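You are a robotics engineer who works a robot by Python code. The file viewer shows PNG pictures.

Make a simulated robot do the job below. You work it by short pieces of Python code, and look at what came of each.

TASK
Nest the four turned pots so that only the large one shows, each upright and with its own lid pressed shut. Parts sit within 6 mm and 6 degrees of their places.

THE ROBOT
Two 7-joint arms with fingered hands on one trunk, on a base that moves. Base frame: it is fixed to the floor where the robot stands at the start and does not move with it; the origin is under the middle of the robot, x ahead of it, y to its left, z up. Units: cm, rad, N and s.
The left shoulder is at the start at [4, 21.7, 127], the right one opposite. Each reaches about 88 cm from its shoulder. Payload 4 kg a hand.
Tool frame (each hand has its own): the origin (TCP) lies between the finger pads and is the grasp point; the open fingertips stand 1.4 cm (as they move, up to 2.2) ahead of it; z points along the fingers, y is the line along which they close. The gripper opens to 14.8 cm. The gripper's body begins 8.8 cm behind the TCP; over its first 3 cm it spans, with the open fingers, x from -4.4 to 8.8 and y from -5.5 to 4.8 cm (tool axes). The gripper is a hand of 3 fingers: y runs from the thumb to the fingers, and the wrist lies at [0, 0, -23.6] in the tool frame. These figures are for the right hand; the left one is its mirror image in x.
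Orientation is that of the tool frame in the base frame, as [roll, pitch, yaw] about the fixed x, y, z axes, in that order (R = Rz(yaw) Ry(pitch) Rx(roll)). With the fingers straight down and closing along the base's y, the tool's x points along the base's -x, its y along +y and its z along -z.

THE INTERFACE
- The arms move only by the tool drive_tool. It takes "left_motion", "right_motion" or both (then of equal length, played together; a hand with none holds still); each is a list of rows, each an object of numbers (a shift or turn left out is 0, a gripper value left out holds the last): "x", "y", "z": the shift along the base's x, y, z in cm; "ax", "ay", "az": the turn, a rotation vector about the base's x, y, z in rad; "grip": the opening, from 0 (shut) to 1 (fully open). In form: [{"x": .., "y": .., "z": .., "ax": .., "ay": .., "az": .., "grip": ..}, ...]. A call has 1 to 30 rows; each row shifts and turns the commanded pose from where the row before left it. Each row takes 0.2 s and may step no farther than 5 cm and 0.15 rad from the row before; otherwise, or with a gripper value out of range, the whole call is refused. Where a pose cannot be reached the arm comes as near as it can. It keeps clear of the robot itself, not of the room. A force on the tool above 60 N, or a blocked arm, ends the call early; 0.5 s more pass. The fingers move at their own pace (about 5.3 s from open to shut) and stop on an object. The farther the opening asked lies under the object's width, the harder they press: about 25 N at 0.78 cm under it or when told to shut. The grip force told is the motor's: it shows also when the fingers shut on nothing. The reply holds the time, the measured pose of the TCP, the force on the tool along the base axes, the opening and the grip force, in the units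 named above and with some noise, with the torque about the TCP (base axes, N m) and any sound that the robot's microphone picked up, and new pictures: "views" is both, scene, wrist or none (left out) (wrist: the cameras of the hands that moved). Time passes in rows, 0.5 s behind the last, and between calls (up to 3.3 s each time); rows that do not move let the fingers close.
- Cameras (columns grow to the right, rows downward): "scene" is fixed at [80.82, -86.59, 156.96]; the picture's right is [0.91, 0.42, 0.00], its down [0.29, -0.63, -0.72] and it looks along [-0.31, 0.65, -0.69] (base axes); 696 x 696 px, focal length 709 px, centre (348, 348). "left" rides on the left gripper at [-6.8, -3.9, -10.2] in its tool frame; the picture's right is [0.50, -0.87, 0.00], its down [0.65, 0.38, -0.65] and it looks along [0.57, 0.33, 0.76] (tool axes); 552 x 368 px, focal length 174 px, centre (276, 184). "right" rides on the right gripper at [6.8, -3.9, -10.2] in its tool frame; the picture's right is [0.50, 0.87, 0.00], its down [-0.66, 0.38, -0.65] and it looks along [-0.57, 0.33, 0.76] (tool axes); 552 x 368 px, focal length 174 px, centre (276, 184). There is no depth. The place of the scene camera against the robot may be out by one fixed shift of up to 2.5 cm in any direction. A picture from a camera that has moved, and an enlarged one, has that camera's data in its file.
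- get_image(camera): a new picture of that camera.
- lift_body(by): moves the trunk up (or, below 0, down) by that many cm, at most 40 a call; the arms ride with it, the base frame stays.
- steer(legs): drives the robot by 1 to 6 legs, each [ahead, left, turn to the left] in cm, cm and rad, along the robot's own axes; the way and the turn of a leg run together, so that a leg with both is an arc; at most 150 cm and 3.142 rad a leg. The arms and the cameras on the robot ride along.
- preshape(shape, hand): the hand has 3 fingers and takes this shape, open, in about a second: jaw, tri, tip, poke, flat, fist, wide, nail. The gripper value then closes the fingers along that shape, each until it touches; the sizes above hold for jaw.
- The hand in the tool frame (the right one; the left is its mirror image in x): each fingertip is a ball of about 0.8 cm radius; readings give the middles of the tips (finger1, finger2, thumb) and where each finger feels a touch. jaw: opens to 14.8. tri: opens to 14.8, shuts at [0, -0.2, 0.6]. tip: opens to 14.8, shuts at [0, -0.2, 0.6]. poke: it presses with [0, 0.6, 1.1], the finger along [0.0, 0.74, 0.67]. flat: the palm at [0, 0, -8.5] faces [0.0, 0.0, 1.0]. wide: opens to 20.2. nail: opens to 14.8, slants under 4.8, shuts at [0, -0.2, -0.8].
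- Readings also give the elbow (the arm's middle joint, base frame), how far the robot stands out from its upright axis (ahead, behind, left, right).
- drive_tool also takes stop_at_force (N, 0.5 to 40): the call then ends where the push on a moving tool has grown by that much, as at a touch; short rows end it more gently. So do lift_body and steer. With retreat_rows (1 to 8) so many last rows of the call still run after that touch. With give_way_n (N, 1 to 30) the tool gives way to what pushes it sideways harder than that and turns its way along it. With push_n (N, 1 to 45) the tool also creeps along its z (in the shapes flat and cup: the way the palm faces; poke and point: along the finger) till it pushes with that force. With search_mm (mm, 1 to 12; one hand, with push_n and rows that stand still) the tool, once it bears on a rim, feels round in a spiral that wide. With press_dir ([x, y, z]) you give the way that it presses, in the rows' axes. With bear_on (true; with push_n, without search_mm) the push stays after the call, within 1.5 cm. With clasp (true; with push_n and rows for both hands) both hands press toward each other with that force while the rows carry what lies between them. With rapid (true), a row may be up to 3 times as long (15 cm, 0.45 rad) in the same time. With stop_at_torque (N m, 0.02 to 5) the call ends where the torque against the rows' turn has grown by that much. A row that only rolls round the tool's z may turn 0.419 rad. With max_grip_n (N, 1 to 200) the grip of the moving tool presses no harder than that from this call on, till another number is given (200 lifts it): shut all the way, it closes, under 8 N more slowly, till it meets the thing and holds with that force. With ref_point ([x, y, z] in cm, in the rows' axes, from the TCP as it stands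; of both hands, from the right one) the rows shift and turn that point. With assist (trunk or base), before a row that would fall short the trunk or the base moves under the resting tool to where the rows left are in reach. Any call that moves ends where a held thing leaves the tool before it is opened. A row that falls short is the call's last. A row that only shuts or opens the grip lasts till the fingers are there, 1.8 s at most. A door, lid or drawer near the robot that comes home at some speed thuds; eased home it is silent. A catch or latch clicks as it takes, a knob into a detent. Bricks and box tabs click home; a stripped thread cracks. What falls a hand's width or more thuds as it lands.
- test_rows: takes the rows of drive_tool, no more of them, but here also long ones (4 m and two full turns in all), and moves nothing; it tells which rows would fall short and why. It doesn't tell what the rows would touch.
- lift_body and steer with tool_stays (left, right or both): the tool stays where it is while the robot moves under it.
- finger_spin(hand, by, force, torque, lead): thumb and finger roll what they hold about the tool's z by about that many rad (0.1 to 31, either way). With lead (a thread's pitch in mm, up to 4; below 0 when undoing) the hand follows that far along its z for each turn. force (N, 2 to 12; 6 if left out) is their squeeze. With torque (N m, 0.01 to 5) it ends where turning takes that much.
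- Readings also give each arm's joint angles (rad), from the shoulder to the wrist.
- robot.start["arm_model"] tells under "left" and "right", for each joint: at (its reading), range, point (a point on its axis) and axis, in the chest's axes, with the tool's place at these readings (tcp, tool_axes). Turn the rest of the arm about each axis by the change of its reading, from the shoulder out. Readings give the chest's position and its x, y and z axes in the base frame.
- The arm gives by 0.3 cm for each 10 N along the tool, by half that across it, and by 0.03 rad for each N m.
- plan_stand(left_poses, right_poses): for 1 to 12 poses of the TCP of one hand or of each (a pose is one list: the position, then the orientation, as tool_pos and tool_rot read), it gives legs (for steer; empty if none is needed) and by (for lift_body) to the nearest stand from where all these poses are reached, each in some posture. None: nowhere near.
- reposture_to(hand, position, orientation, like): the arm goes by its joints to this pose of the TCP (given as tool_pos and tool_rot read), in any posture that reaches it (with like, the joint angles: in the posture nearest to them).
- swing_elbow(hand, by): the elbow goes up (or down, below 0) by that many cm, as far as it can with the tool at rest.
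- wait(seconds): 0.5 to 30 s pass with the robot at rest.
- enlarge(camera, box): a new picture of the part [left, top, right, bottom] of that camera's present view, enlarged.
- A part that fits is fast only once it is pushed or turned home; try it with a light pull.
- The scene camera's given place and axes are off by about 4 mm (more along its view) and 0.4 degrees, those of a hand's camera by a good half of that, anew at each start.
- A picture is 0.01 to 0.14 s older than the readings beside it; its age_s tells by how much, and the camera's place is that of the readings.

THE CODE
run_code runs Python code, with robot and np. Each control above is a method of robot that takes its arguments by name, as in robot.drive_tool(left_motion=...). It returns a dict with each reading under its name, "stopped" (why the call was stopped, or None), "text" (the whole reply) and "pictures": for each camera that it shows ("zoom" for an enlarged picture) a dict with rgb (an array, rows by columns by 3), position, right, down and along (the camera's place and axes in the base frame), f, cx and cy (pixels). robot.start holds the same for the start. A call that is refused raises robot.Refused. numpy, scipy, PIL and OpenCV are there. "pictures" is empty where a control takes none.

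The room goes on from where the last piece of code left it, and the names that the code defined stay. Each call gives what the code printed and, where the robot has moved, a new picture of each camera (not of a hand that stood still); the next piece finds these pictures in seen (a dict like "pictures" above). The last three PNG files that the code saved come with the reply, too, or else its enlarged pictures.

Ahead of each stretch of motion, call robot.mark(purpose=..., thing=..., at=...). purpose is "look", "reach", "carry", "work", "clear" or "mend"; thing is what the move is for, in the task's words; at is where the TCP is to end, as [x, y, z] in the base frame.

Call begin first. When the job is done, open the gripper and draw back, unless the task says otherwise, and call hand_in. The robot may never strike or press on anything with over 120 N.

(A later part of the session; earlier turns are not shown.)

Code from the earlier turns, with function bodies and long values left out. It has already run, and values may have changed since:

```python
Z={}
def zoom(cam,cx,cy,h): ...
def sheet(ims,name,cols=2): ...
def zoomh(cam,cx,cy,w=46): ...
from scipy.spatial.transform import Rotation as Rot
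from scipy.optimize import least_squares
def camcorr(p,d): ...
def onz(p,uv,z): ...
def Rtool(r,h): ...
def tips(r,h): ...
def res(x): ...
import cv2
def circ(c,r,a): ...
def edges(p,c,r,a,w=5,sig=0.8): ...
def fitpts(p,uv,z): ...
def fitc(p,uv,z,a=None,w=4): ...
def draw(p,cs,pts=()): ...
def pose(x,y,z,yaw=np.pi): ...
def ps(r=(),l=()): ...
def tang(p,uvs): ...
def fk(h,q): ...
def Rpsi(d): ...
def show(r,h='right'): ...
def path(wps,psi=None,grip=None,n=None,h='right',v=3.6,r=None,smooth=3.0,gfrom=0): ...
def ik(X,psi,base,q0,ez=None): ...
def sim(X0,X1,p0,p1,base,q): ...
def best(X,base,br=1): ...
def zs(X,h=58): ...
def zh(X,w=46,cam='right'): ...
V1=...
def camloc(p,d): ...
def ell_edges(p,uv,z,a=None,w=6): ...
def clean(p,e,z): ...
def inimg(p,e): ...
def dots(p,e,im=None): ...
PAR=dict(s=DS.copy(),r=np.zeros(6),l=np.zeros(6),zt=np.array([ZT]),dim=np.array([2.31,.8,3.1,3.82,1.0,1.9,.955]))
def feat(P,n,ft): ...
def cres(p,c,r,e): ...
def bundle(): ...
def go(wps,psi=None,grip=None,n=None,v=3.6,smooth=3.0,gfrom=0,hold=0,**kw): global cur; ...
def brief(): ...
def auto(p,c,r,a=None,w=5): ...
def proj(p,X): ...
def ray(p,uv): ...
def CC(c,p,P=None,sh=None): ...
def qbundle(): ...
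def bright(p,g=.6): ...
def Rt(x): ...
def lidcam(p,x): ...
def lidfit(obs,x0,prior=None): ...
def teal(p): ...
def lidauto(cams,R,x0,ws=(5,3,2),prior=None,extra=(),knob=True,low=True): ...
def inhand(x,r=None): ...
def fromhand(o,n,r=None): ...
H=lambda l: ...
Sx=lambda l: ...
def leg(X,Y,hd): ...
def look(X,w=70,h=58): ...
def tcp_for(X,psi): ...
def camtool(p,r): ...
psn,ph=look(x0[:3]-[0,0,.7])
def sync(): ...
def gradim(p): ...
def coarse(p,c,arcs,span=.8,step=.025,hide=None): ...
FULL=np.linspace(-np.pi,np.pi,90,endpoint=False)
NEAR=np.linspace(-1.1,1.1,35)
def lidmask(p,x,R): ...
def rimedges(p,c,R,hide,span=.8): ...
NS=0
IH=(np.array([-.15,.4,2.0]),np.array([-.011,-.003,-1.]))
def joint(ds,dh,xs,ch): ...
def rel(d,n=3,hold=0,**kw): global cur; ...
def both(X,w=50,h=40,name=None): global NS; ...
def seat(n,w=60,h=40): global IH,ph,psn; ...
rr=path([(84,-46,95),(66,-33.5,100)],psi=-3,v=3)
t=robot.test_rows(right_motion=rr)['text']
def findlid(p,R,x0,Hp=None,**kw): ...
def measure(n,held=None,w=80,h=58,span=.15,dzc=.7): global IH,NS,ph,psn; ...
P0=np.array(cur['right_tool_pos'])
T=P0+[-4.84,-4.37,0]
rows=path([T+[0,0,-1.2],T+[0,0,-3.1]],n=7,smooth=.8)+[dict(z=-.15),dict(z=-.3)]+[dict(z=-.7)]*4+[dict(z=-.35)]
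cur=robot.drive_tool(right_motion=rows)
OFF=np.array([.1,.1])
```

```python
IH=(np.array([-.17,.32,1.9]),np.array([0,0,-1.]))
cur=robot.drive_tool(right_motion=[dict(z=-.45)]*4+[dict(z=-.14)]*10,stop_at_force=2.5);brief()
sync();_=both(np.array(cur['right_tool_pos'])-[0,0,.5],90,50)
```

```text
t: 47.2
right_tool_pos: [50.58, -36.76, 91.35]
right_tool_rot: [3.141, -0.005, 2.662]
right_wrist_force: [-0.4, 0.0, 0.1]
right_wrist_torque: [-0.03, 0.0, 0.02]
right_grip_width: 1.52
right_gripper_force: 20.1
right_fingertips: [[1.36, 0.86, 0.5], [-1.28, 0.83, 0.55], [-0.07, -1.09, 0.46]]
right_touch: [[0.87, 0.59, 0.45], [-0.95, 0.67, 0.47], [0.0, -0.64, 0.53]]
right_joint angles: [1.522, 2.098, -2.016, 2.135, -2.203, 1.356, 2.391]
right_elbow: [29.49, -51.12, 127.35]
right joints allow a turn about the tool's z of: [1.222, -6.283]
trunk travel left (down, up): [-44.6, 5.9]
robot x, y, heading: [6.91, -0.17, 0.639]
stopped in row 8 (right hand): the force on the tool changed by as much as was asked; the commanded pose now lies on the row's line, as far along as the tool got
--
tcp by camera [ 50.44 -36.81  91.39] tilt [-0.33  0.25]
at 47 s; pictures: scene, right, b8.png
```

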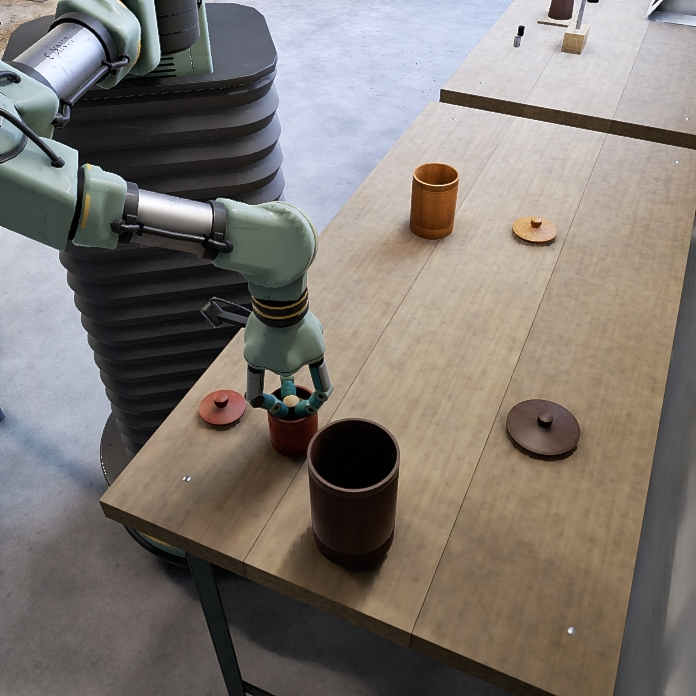

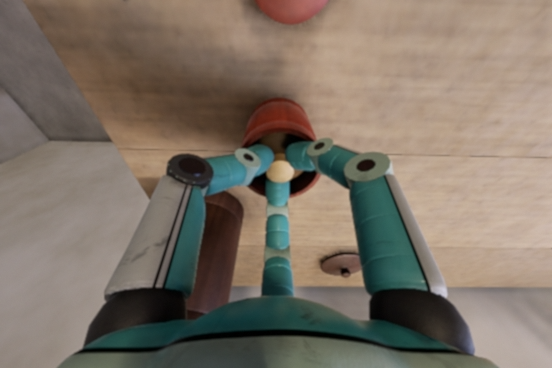

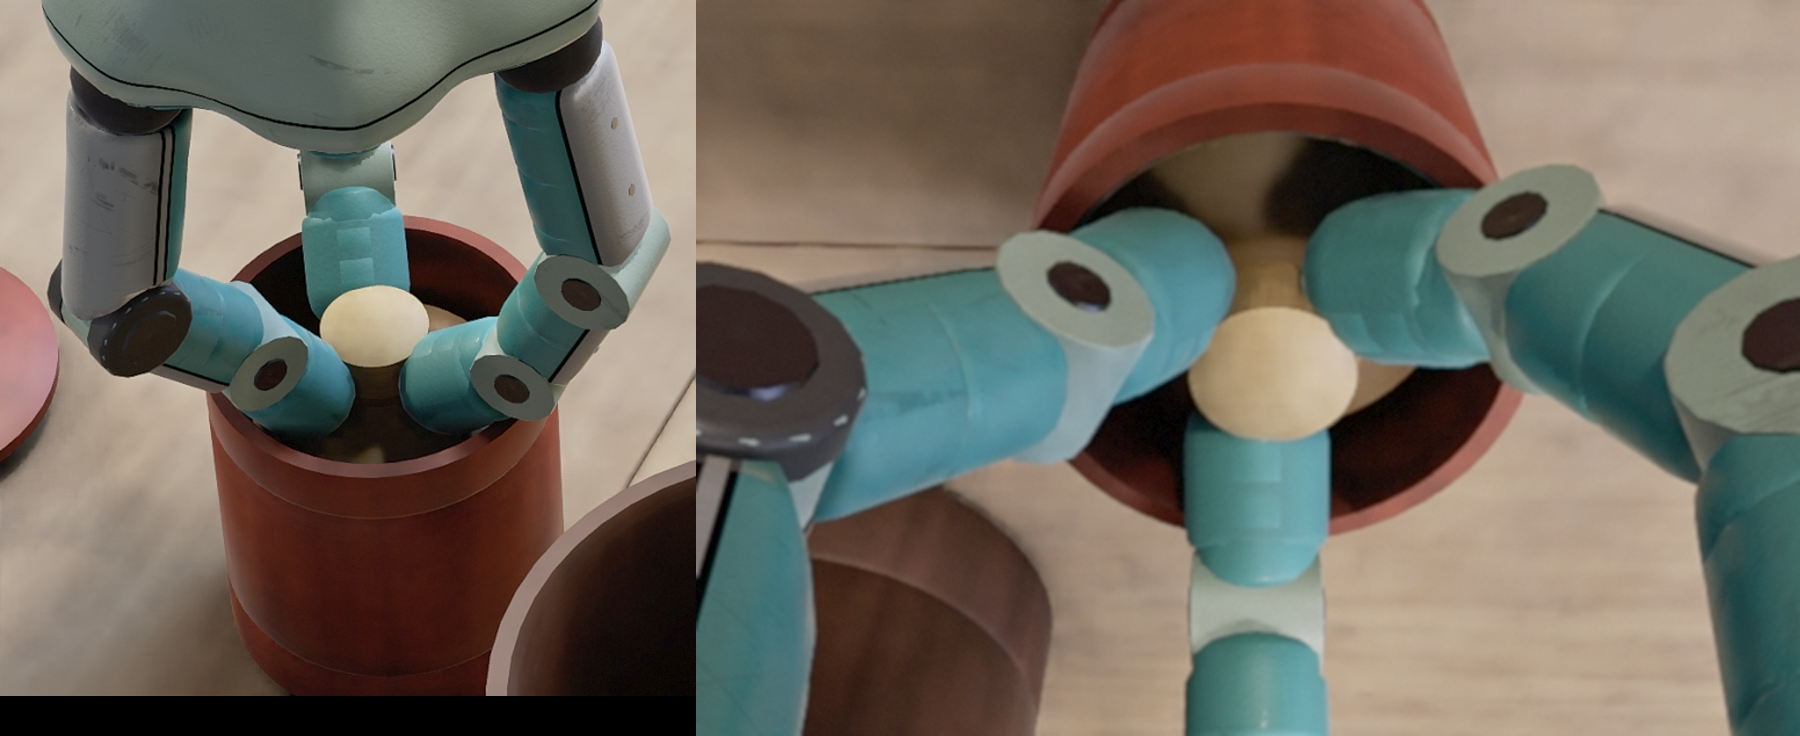

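```python
robot.mark(purpose='clear',thing='small pot',at=[50.5,-36.8,95])
cur=robot.drive_tool(right_motion=[dict(z=.15),dict(z=.1,grip=1.9/14.8),dict(z=.1),dict(z=.1,grip=2.25/14.8),dict(z=.1),dict(z=.4),dict(z=.9),dict(z=1.1,grip=3.4/14.8),dict(z=.7)]);brief()
sync();a,b=both([*PAR['p2'],90],70,45)
```

```text
t: 49.6
right_tool_pos: [50.61, -36.83, 95.1]
right_tool_rot: [3.141, -0.005, 2.662]
right_wrist_force: [0.0, -0.5, 0.0]
right_wrist_torque: [-0.03, 0.0, 0.03]
right_grip_width: 3.5
right_gripper_force: 0.0
right_fingertips: [[2.12, 1.19, 0.55], [-2.25, 1.25, 0.51], [0.0, -2.47, 0.58]]
right_joint angles: [1.464, 2.129, -1.861, 2.173, -2.159, 1.452, 2.337]
right_elbow: [28.57, -51.51, 128.53]
right joints allow a turn about the tool's z of: [1.222, -5.585]
trunk travel left (down, up): [-44.6, 5.9]
robot x, y, heading: [6.91, -0.17, 0.639]
--
tcp by camera [ 50.49 -36.74  94.98] tilt [-0.24  0.31]
at 50 s; pictures: scene, right, b9.png
```

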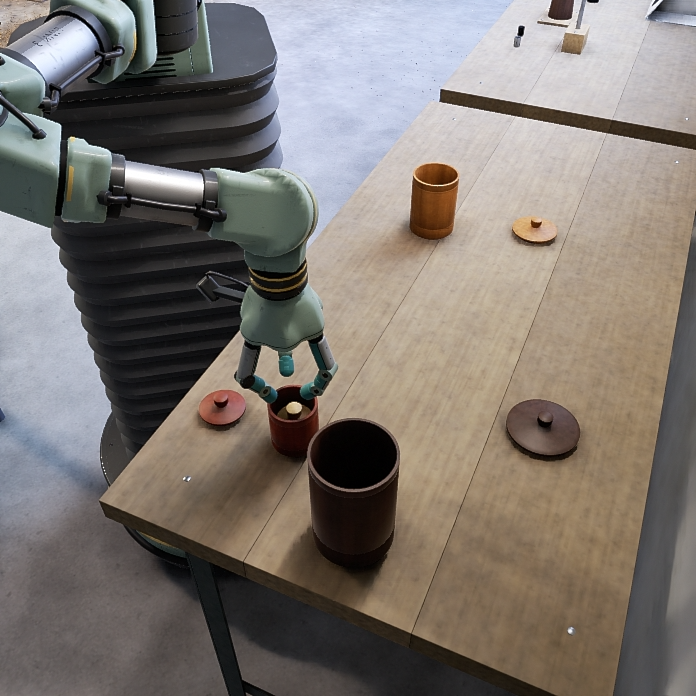

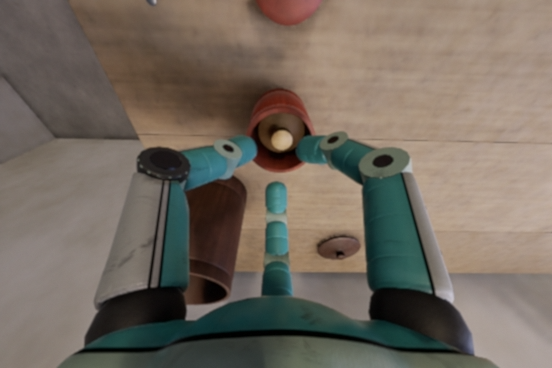

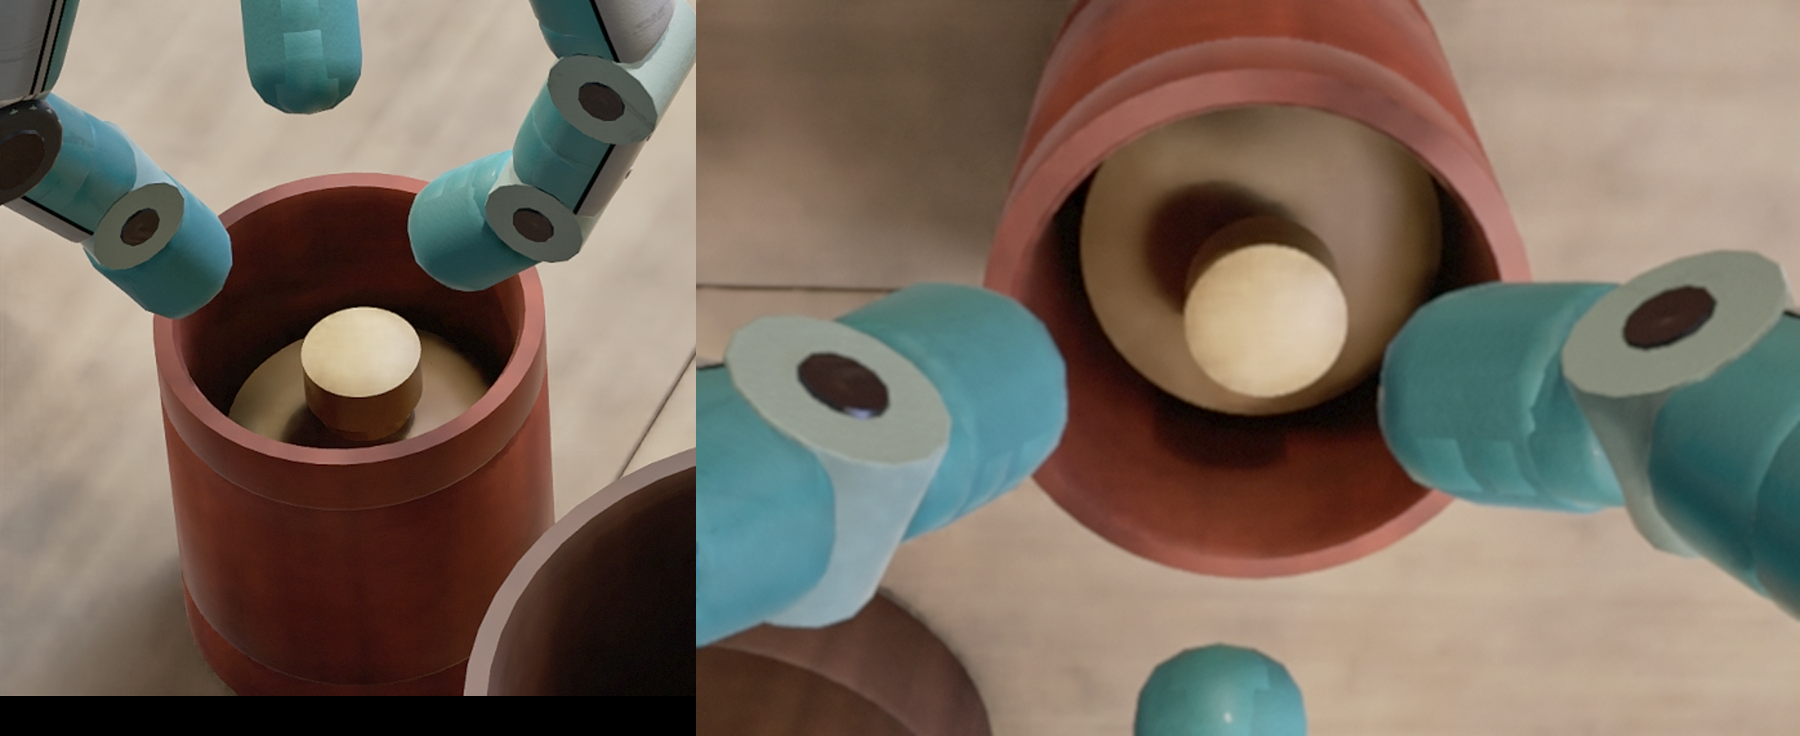

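```python
def inner(a,b,n,m):
    c,R=feat(PAR,n,'rim');Rl=feat(PAR,m,'rim')[1];z0=lambda p:np.zeros(p['rgb'].shape[:2],bool)
    cs,es,m1=rimedges(a,c,R,z0(a),.5);PAR[n]=cs[:2]
    d0=coarse(b,cs,[(0,R,FULL),(0,R-.313,FULL)],.6);ch,eh,m2=rimedges(b,cs+d0,R,z0(b),.05)
    b=dict(b);b['position']=b['position']+cs-ch
    x0=np.r_[cs-[0,0,3.15],0,0];x0[:3]+=coarse(b,x0[:3],[(0,Rl,np.linspace(1.5,4.8,40)),(1.9,.953,FULL)],.5)
    x,ims=lidauto([a,b],Rl,x0,ws=(8,5,3,2),low=False)
    print('rim',cs.round(2),'scene-hand',(cs-ch).round(2),'inner lid - rim',(x[:3]-cs).round(2))
    global NS;NS+=1;sheet(ims,'i%d.png'%NS)
inner(a,b,'p2','p1')
OFF=np.array([0,.2])
def knob_tcp(n,psi,z): return np.r_[PAR[n]-OFF,z]-Rpsi(psi)@[-.1,.2,0]
T=knob_tcp('l2',-25,88.9)
robot.mark(purpose='reach',thing='lid of the red pot',at=[T[0],T[1],86.9])
go([T+[1.5,0,5.5],T],psi=-25,smooth=1.5,n=8)
def lying(n):
    sync();c,R=feat(PAR,n,'edge');ph=CC('r',zh(c,70+10*int(n[1])));x,ims=findlid(ph,R,np.r_[c[:2]-OFF,c[2],0,0]);o,_=inhand(x)
    global NS;NS+=1;sheet(ims,'l%d.png'%NS,1);d=Rtool(cur,'right')@(o-[-.1,.2,2.12]);print('to go',d.round(2));return d
d=lying('l2')
```

```text
lid at [ 51.06 -36.07  87.74] tilt deg [-0.8 -1.1] res 0.41 sd [0.006 0.004 0.011] [0.19 0.19]
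rim [ 50.86 -36.2   90.81] scene-hand [0.03 0.2  0.  ] inner lid - rim [ 0.19  0.13 -3.07]
t: 51.8
right_tool_pos: [39.59, -36.42, 89.02]
right_tool_rot: [-3.141, -0.005, 2.704]
right_wrist_force: [-0.3, 0.9, 0.3]
right_wrist_torque: [0.01, 0.02, -0.04]
right_grip_width: 3.5
right_gripper_force: 0.0
right_fingertips: [[2.12, 1.19, 0.55], [-2.25, 1.25, 0.51], [0.0, -2.47, 0.58]]
right_joint angles: [1.506, 2.335, -2.183, 2.389, -2.417, 1.299, 2.44]
right_elbow: [20.56, -51.94, 126.9]
right joints allow a turn about the tool's z of: [1.047, -6.283]
trunk travel left (down, up): [-43.9, 6.6]
robot x, y, heading: [6.91, -0.17, 0.639]
--
tcp by camera [ 39.5  -36.45  88.96] tilt [-0.24  0.13]
lid at [ 39.73 -36.22  84.68] tilt deg [ 0.4 -0. ] res 0.12 sd [0.008 0.005 0.017] [0.21 0.16]
in hand [-0.13  0.3   4.28] [ 0.003 -0.006 -1.   ]
to go [ 0.07  0.08 -2.16]
at 52 s; pictures: scene, right, i10.png, l11.png
```

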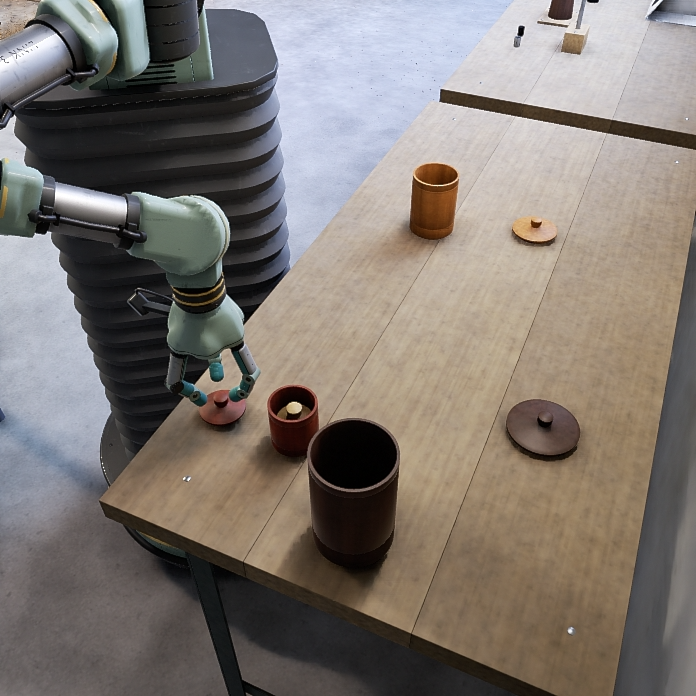

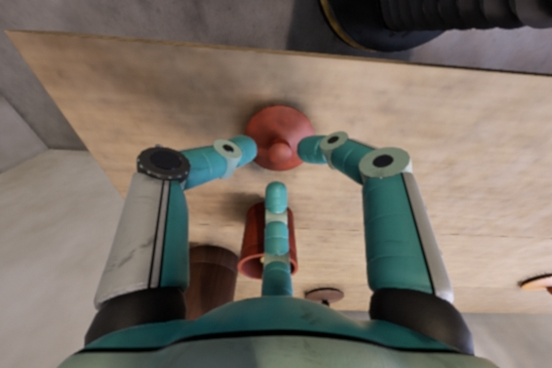

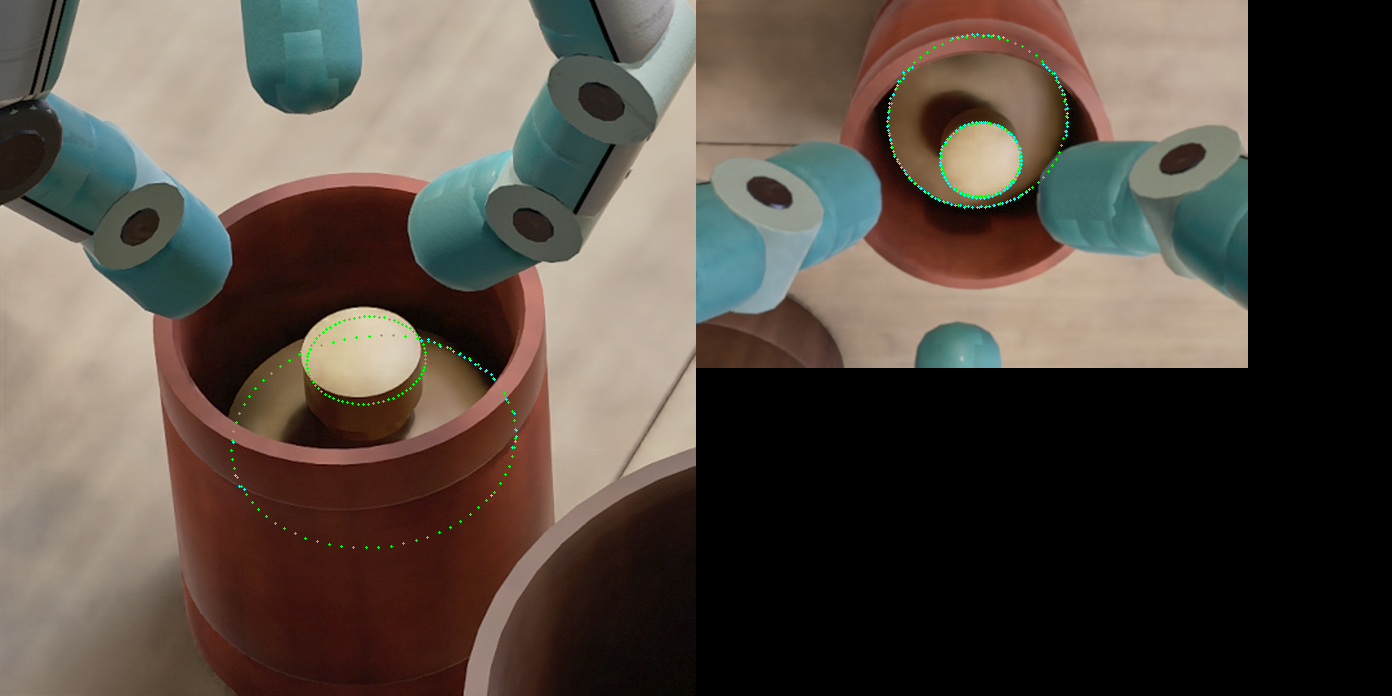

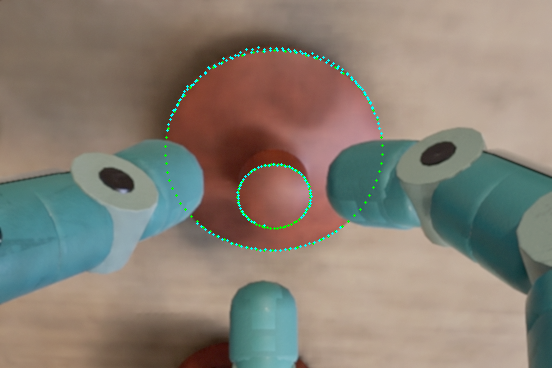

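```python
def grasp(d,g=20):
    global cur
    rows=path([np.array(cur['right_tool_pos'])+d],n=4)+[dict(x=0.),dict(grip=0.),dict(x=0.)]
    cur=robot.drive_tool(right_motion=rows,max_grip_n=g);brief()
def held(n):
    global IH,NS
    sync();R=feat(PAR,n,'edge')[1];x0=fromhand(np.array([-.15,.3,2.05]),np.array([0,0,-1.]));ph=CC('r',zh(x0[:3],70+10*int(n[1])));x,ims=findlid(ph,R,x0);IH=inhand(x);return x
grasp(d);x=held('l2')
if cur['stopped'] is None and 1.2<cur['right_grip_width']<2 and np.hypot(*x[3:])<.06:
    T=tcp_for([*(PAR['p2']-OFF),90.81+1.5],-25)
    robot.mark(purpose='carry',thing='lid of the red pot',at=[T[0],T[1],T[2]-1.2])
    P0=np.array(cur['right_tool_pos']);go([P0+[0,0,9.5],T+[-1,0,2],T],psi=-25,smooth=1.8,n=11)
    d,xh,xs=measure('p2',w=95)
```

```text
t: 54.5
right_tool_pos: [39.69, -36.29, 86.85]
right_tool_rot: [-3.141, -0.005, 2.704]
right_wrist_force: [0.3, -0.3, 0.1]
right_mean force: [-0.21, 0.08, -0.07]
right_wrist_torque: [0.03, 0.05, 0.01]
right_grip_width: 1.64
right_gripper_force: 13.8
right_fingertips: [[1.41, 0.8, 0.51], [-1.22, 0.62, 0.44], [-0.06, -1.28, 0.46]]
right_touch: [[1.02, 0.47, 0.53], [-0.88, 0.61, 0.48], [-0.02, -0.81, 0.52]]
right_joint angles: [1.557, 2.314, -2.276, 2.353, -2.464, 1.269, 2.468]
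right_elbow: [21.4, -51.79, 125.05]
right joints allow a turn about the tool's z of: [0.873, -6.283]
trunk travel left (down, up): [-43.9, 6.6]
robot x, y, heading: [6.91, -0.17, 0.639]
--
tcp by camera [ 39.56 -36.35  86.84] tilt [-0.21  0.05]
lid at [ 39.76 -36.2   84.84] tilt deg [-0.6 -0.6] res 0.14 sd [0.007 0.005 0.014] [0.21 0.16]
in hand [-0.12  0.22  2.  ] [ 0.017  0.004 -1.   ]
t: 57.1
right_tool_pos: [50.92, -36.48, 94.46]
right_tool_rot: [3.141, 0.005, 2.71]
right_wrist_force: [-0.2, 0.0, 0.1]
right_wrist_torque: [0.01, -0.01, 0.03]
right_grip_width: 1.62
right_gripper_force: 14.0
right_fingertips: [[1.41, 0.8, 0.51], [-1.22, 0.62, 0.44], [-0.06, -1.28, 0.46]]
right_touch: [[1.0, 0.49, 0.51], [-0.77, 0.65, 0.5], [0.01, -0.8, 0.51]]
right_joint angles: [1.388, 2.115, -1.817, 2.187, -2.138, 1.401, 2.332]
right_elbow: [29.14, -51.23, 128.91]
right joints allow a turn about the tool's z of: [1.396, -5.585]
trunk travel left (down, up): [-43.9, 6.6]
robot x, y, heading: [6.91, -0.17, 0.639]
--
tcp by camera [ 50.76 -36.56  94.38] tilt [ 0.28 -0.25]
lid at [ 50.94 -36.43  92.42] tilt deg [-0.6 -1.3] res 0.27 sd [0.008 0.006 0.016] [0.23 0.18]
in hand [-0.09  0.2   1.96] [ 0.018 -0.002 -1.   ]
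lid at [ 50.92 -36.09  92.42] tilt deg [-0.5 -1.3] res 0.09 sd [0.006 0.004 0.   ] [0.12 0.18]
rim scene [ 50.87 -36.19  90.81] res 0.25 0.36 scene-hand [-0.02  0.34]
scene [-0.05 -0.1  -1.6 ] hand [-0.02 -0.07 -1.6 ] joint [-0.05 -0.11 -1.59] [-0.02 -0.07 -1.59]
at 57 s; pictures: scene, right, m12.png
```

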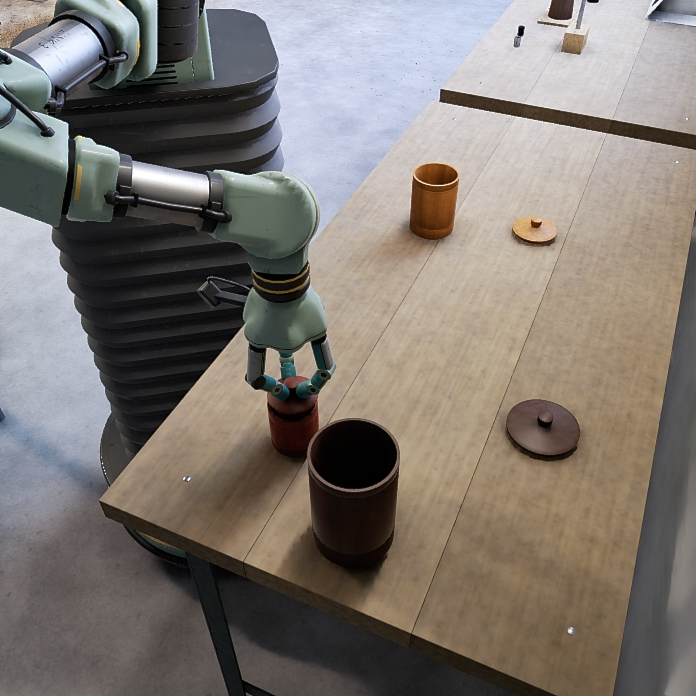

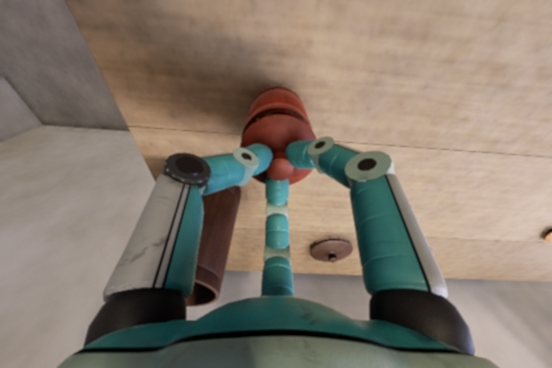

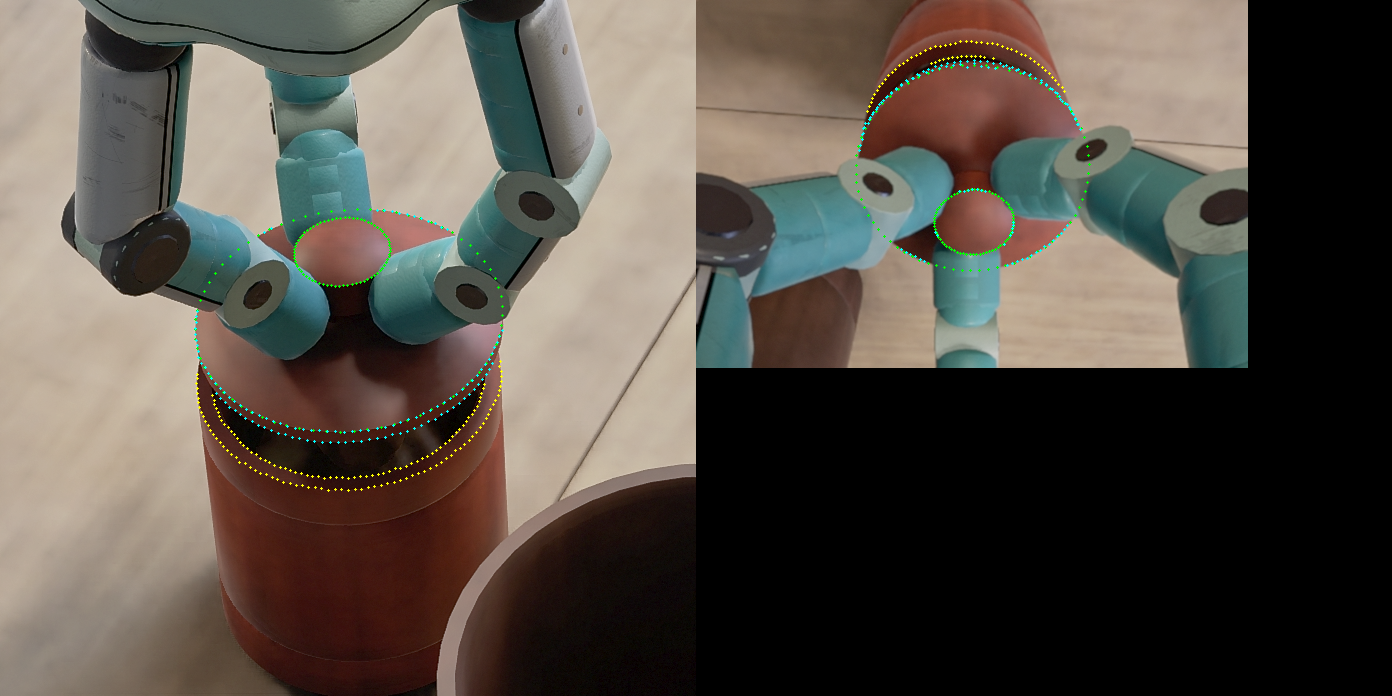

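```python
def setdown(d,tilt):
    global cur
    w=-np.r_[tilt,0];sh=np.array([d[0],d[1],0])-np.cross(w,Rtool(cur,'right')@IH[0]);dz=d[2]+.3
    rows=[dict(x=float(sh[0]/2),y=float(sh[1]/2),z=-.12,ax=float(w[0]/2),ay=float(w[1]/2))]*2+[dict(z=float((dz+.24-.1)/8))]*8+[dict(x=0.)]
    cur=robot.drive_tool(right_motion=rows,stop_at_force=5);brief()
robot.mark(purpose='work',thing='lid of the red pot',at=[50.85,-36.6,93.1])
setdown(d,(xh[3:]+xs[3:])/2);xh,xs=seat('p2',70,45)
```

```text
t: 59.8
right_tool_pos: [50.91, -36.77, 93.3]
right_tool_rot: [-3.141, -0.023, 2.71]
right_wrist_force: [-0.8, 0.2, 2.0]
right_wrist_torque: [0.0, 0.03, -0.03]
right_grip_width: 1.63
right_gripper_force: 19.9
right_fingertips: [[1.5, 0.69, 0.53], [-1.19, 0.76, 0.4], [-0.1, -1.16, 0.5]]
right_touch: [[1.02, 0.49, 0.56], [-0.83, 0.6, 0.48], [0.0, -0.77, 0.45]]
right_joint angles: [1.442, 2.091, -1.895, 2.138, -2.136, 1.393, 2.309]
right_elbow: [30.01, -51.05, 128.44]
right joints allow a turn about the tool's z of: [1.396, -5.585]
trunk travel left (down, up): [-44.2, 6.3]
robot x, y, heading: [6.91, -0.17, 0.639]
stopped in row 11 (right hand): the force on the tool changed by as much as was asked; the commanded pose now lies on the row's line, as far along as the tool got
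--
tcp by camera [ 50.86 -36.68  93.23] tilt [-1.25  0.34]
lid at [ 51.   -36.5   91.28] tilt deg [0.5 0.4] res 0.19 sd [0.005 0.004 0.011] [0.16 0.13]
in hand [-0.09  0.23  1.94] [ 0.013 -0.008 -1.   ]
lid at [ 50.93 -36.19  91.11] tilt deg [0.2 0.2] res 0.11 sd [0.005 0.003 0.001] [0.1  0.16]
gap if centred on the old place -0.033 rest [-0.05 -0.03]
at 60 s; pictures: scene, right, b13.png
```

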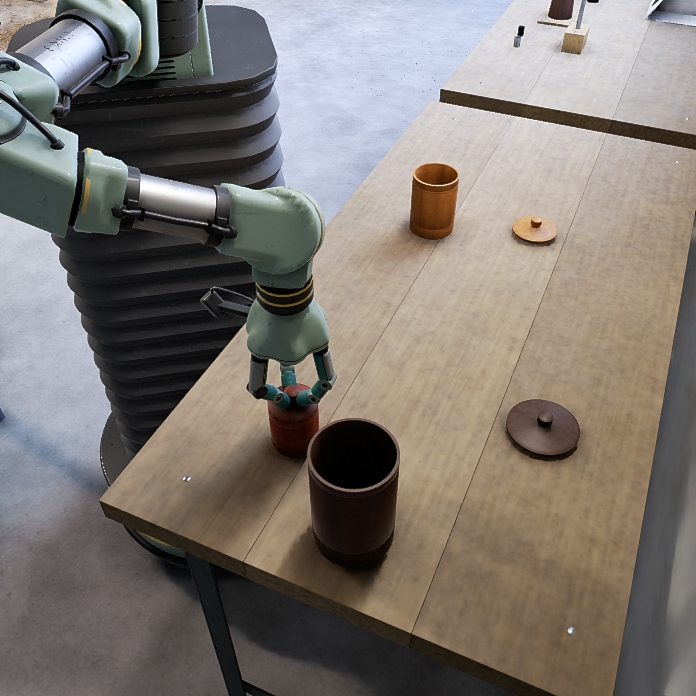

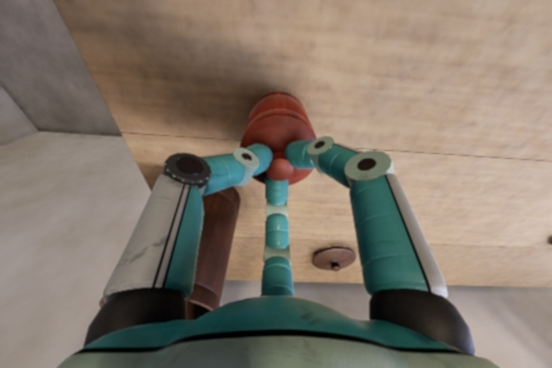

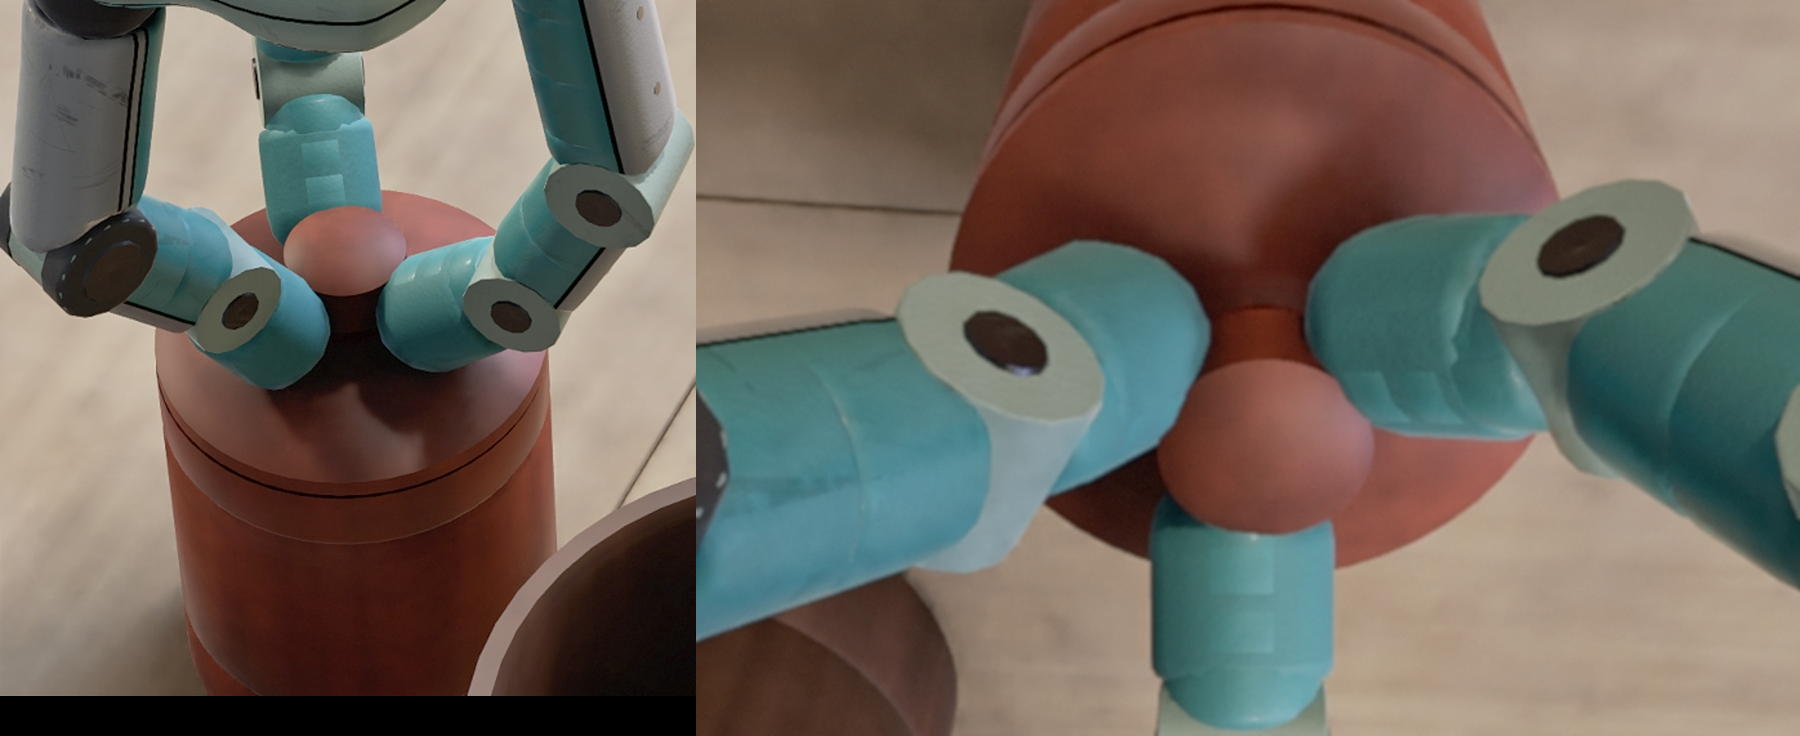

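```python
cur=robot.drive_tool(right_motion=[dict(x=0.)]*8,push_n=15);brief()
snap='snap' in cur['text']
xh,xs=seat('p2',80,45)
if snap:
    robot.mark(purpose='carry',thing='red pot, shut',at=[50.2,16.4,94.5])
    rel([0,0,2.4],4)
    sync();_=both(np.array(cur['right_tool_pos'])-[0,0,5],100,58)
    T=tcp_for([*(PAR['p3']-OFF),94.62+7.2+1.2],60);print(T);P0=np.array(cur['right_tool_pos'])
    rr=path([P0+[0,1,5],[50.2,2,T[2]+1],T],psi=60,v=3)
    print(robot.test_rows(right_motion=rr+[dict(z=-11),dict(z=4),dict(x=17,y=6),dict(z=-11)])['text'])
```

```text
t: 62.0
right_tool_pos: [50.84, -36.6, 93.11]
right_tool_rot: [-3.14, -0.02, 2.71]
right_wrist_force: [-0.3, -1.0, 14.7]
right_mean force: [-0.88, -1.51, 11.8]
right_wrist_torque: [-0.02, 0.02, 0.0]
right_grip_width: 1.7
right_gripper_force: 19.8
right_fingertips: [[1.38, 0.75, 0.41], [-1.19, 0.76, 0.4], [-0.1, -1.16, 0.5]]
right_touch: [[1.0, 0.46, 0.4], [-0.77, 0.63, 0.41], [0.03, -0.75, 0.45]]
right_joint angles: [1.443, 2.087, -1.908, 2.135, -2.14, 1.381, 2.318]
right_elbow: [30.32, -51.49, 128.24]
right joints allow a turn about the tool's z of: [1.396, -5.585]
trunk travel left (down, up): [-44.2, 6.3]
robot x, y, heading: [6.91, -0.17, 0.639]
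heard: snap
--
tcp by camera [ 50.8  -36.71  93.03] tilt [-0.98  0.26]
lid at [ 50.95 -36.55  91.2 ] tilt deg [0.1 0.3] res 0.24 sd [0.007 0.005 0.012] [0.17 0.14]
in hand [-0.1   0.22  1.83] [ 0.011 -0.002 -1.   ]
lid at [ 50.97 -36.21  91.11] tilt deg [-0.2  0.1] res 0.14 sd [0.005 0.004 0.001] [0.11 0.18]
gap if centred on the old place -0.069 rest [-0.07 -0.04]
t: 64.3
right_tool_pos: [50.77, -36.79, 94.86]
right_tool_rot: [-3.138, -0.021, 2.71]
right_wrist_force: [0.3, -0.7, -0.5]
right_wrist_torque: [0.03, 0.0, -0.02]
right_grip_width: 1.69
right_gripper_force: 19.7
right_fingertips: [[1.47, 0.76, 0.5], [-1.28, 0.67, 0.46], [-0.1, -1.16, 0.5]]
right_touch: [[0.91, 0.6, 0.53], [-0.79, 0.62, 0.51], [0.02, -0.73, 0.56]]
right_joint angles: [1.412, 2.11, -1.827, 2.157, -2.119, 1.433, 2.288]
right_elbow: [29.49, -50.9, 129.15]
right joints allow a turn about the tool's z of: [1.396, -5.585]
trunk travel left (down, up): [-44.2, 6.3]
robot x, y, heading: [6.91, -0.17, 0.639]
--
tcp by camera [ 50.8  -36.75  94.84] tilt [-1.15  0.37]
[ 50.33720957  16.2400955  104.84805808]
every row is in reach
right fingertips at the last pose, as now bent (base frame): [[66.0, 21.5, 86.4], [67.4, 23.8, 86.4], [68.4, 21.7, 86.4]]
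at 64 s; pictures: scene, right, b14.png, b15.png
```

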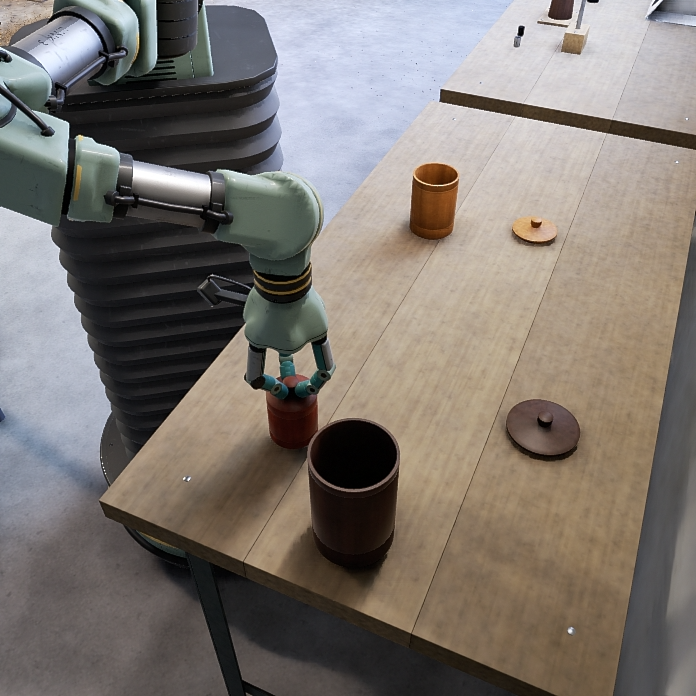

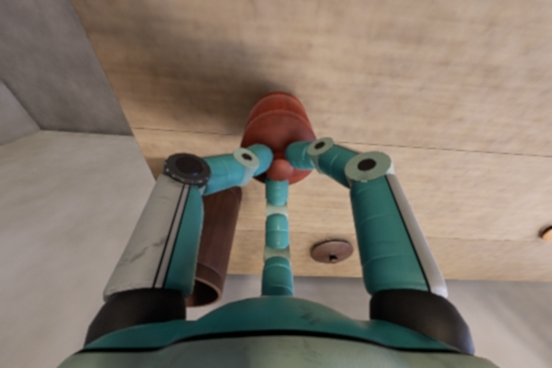

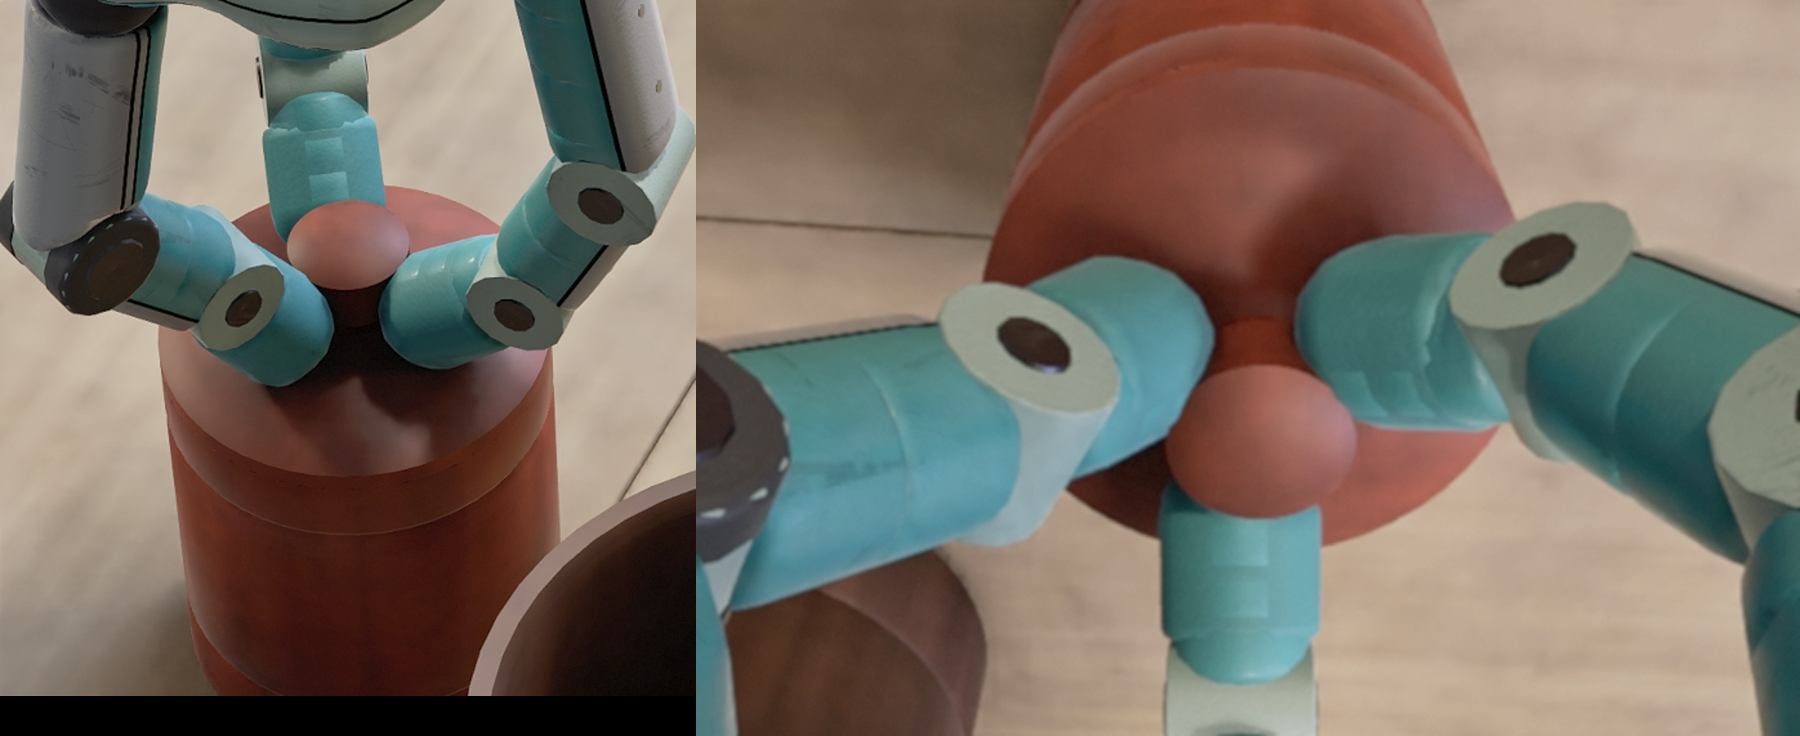

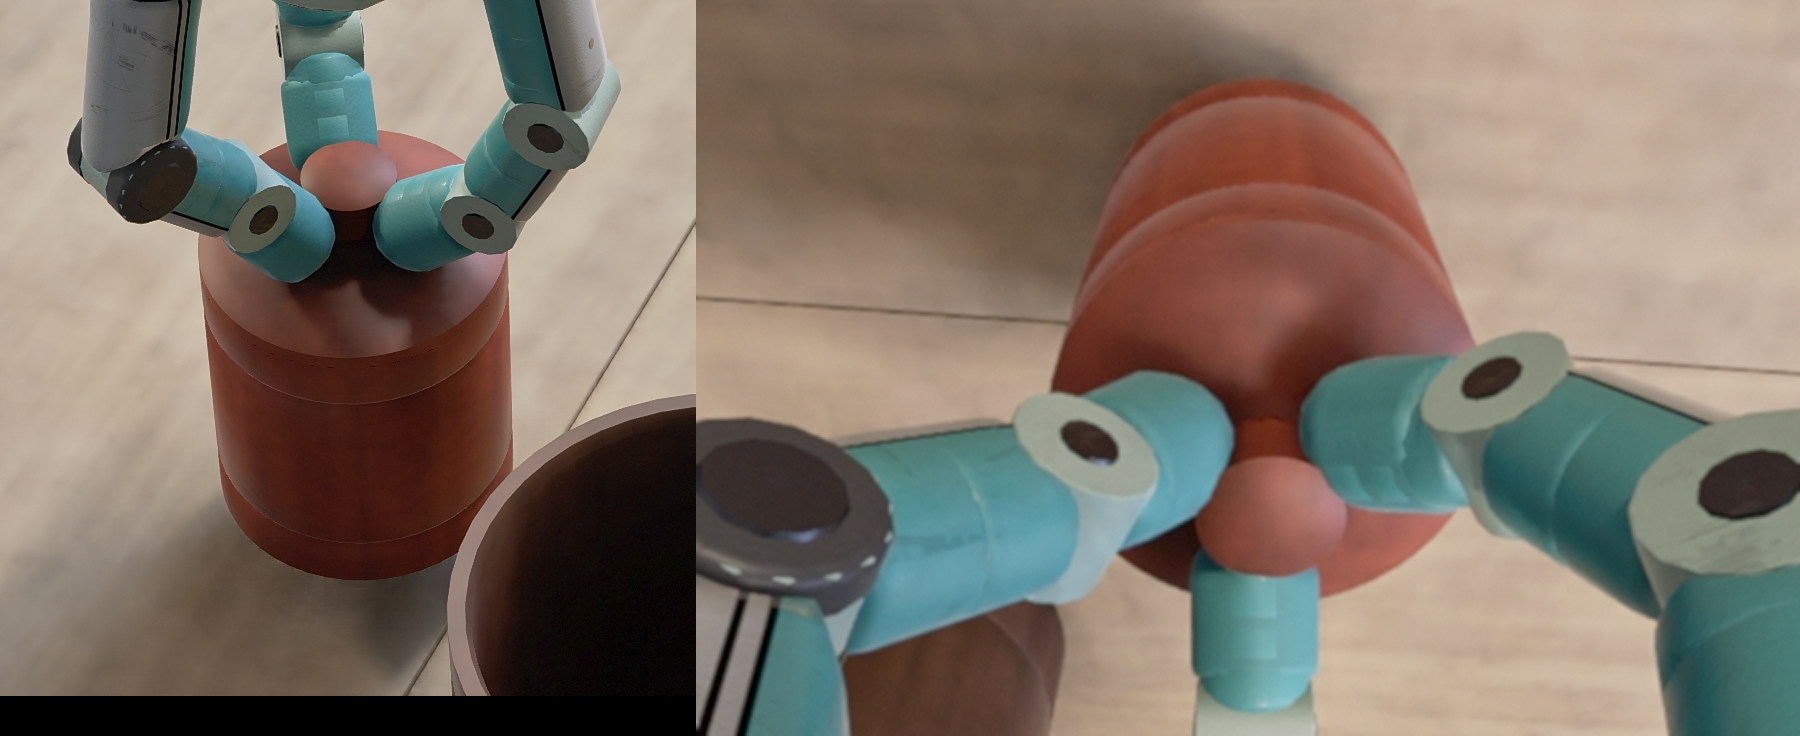

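```python
def withyaw(rows,deg):
    L=np.array([np.linalg.norm([r_['x'],r_['y'],r_['z']]) for r_ in rows]);return [dict(r_,az=float(np.radians(deg)*l/L.sum())) for r_,l in zip(rows,L)]
Rn=Rot.from_euler('z',85,degrees=True).as_matrix()@Rtool(cur,'right')
T=np.array([*(PAR['p3']-OFF),94.62+7.2+1.2])-Rn@IH[0]
rr=withyaw(path([P0+[1,2,4],[55,-12,T[2]],[51,11,T[2]+1],T],v=3.0),85)
t=robot.test_rows(right_motion=rr+[dict(z=-11),dict(z=4),dict(x=17,y=6),dict(z=-11)])['text'];print(t)
if t.startswith('every'):
    cur=robot.drive_tool(right_motion=rr);brief()
    d,xh,xs=measure('p3','p2',w=110,span=.3)
```

```text
every row is in reach
right fingertips at the last pose, as now bent (base frame): [[66.0, 21.5, 86.4], [67.4, 23.8, 86.4], [68.4, 21.8, 86.4]]
t: 70.1
right_tool_pos: [50.36, 16.5, 104.85]
right_tool_rot: [-3.141, -0.019, -2.086]
right_wrist_force: [0.5, 0.0, -1.8]
right_wrist_torque: [0.01, -0.02, 0.02]
right_grip_width: 1.67
right_gripper_force: 19.8
right_fingertips: [[1.25, 0.89, 0.45], [-1.28, 0.67, 0.46], [-0.1, -1.16, 0.5]]
right_touch: [[0.8, 0.57, 0.43], [-0.89, 0.61, 0.52], [-0.07, -0.71, 0.46]]
right_joint angles: [1.531, 0.569, -1.466, 1.944, -2.251, 2.054, 1.838]
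right_elbow: [58.84, -9.84, 125.91]
right joints allow a turn about the tool's z of: [1.571, -5.061]
trunk travel left (down, up): [-44.2, 6.3]
robot x, y, heading: [6.91, -0.17, 0.639]
--
tcp by camera [ 50.22  16.46 104.91] tilt [-0.5  -0.92]
lid at [ 50.07  16.49 103.12] tilt deg [0.2 0.2] res 0.3 sd [0.006 0.012 0.022] [0.09 0.09]
in hand [0.02 0.15 1.79] [ 0.02  -0.004 -1.   ]
lid at [ 50.11  16.39 103.12] tilt deg [-0.8  0.2] res 0.15 sd [0.007 0.007 0.001] [0.11 0.12]
rim scene [50.2  16.64 94.62] res 0.24 0.48 scene-hand [ 0.05 -0.1 ]
scene [ 0.08  0.25 -8.49] hand [ 0.24  0.   -8.49] joint [ 0.18 -0.08 -8.32] [ 0.24 -0.06 -8.32]
at 70 s; pictures: scene, right, m16.png
```

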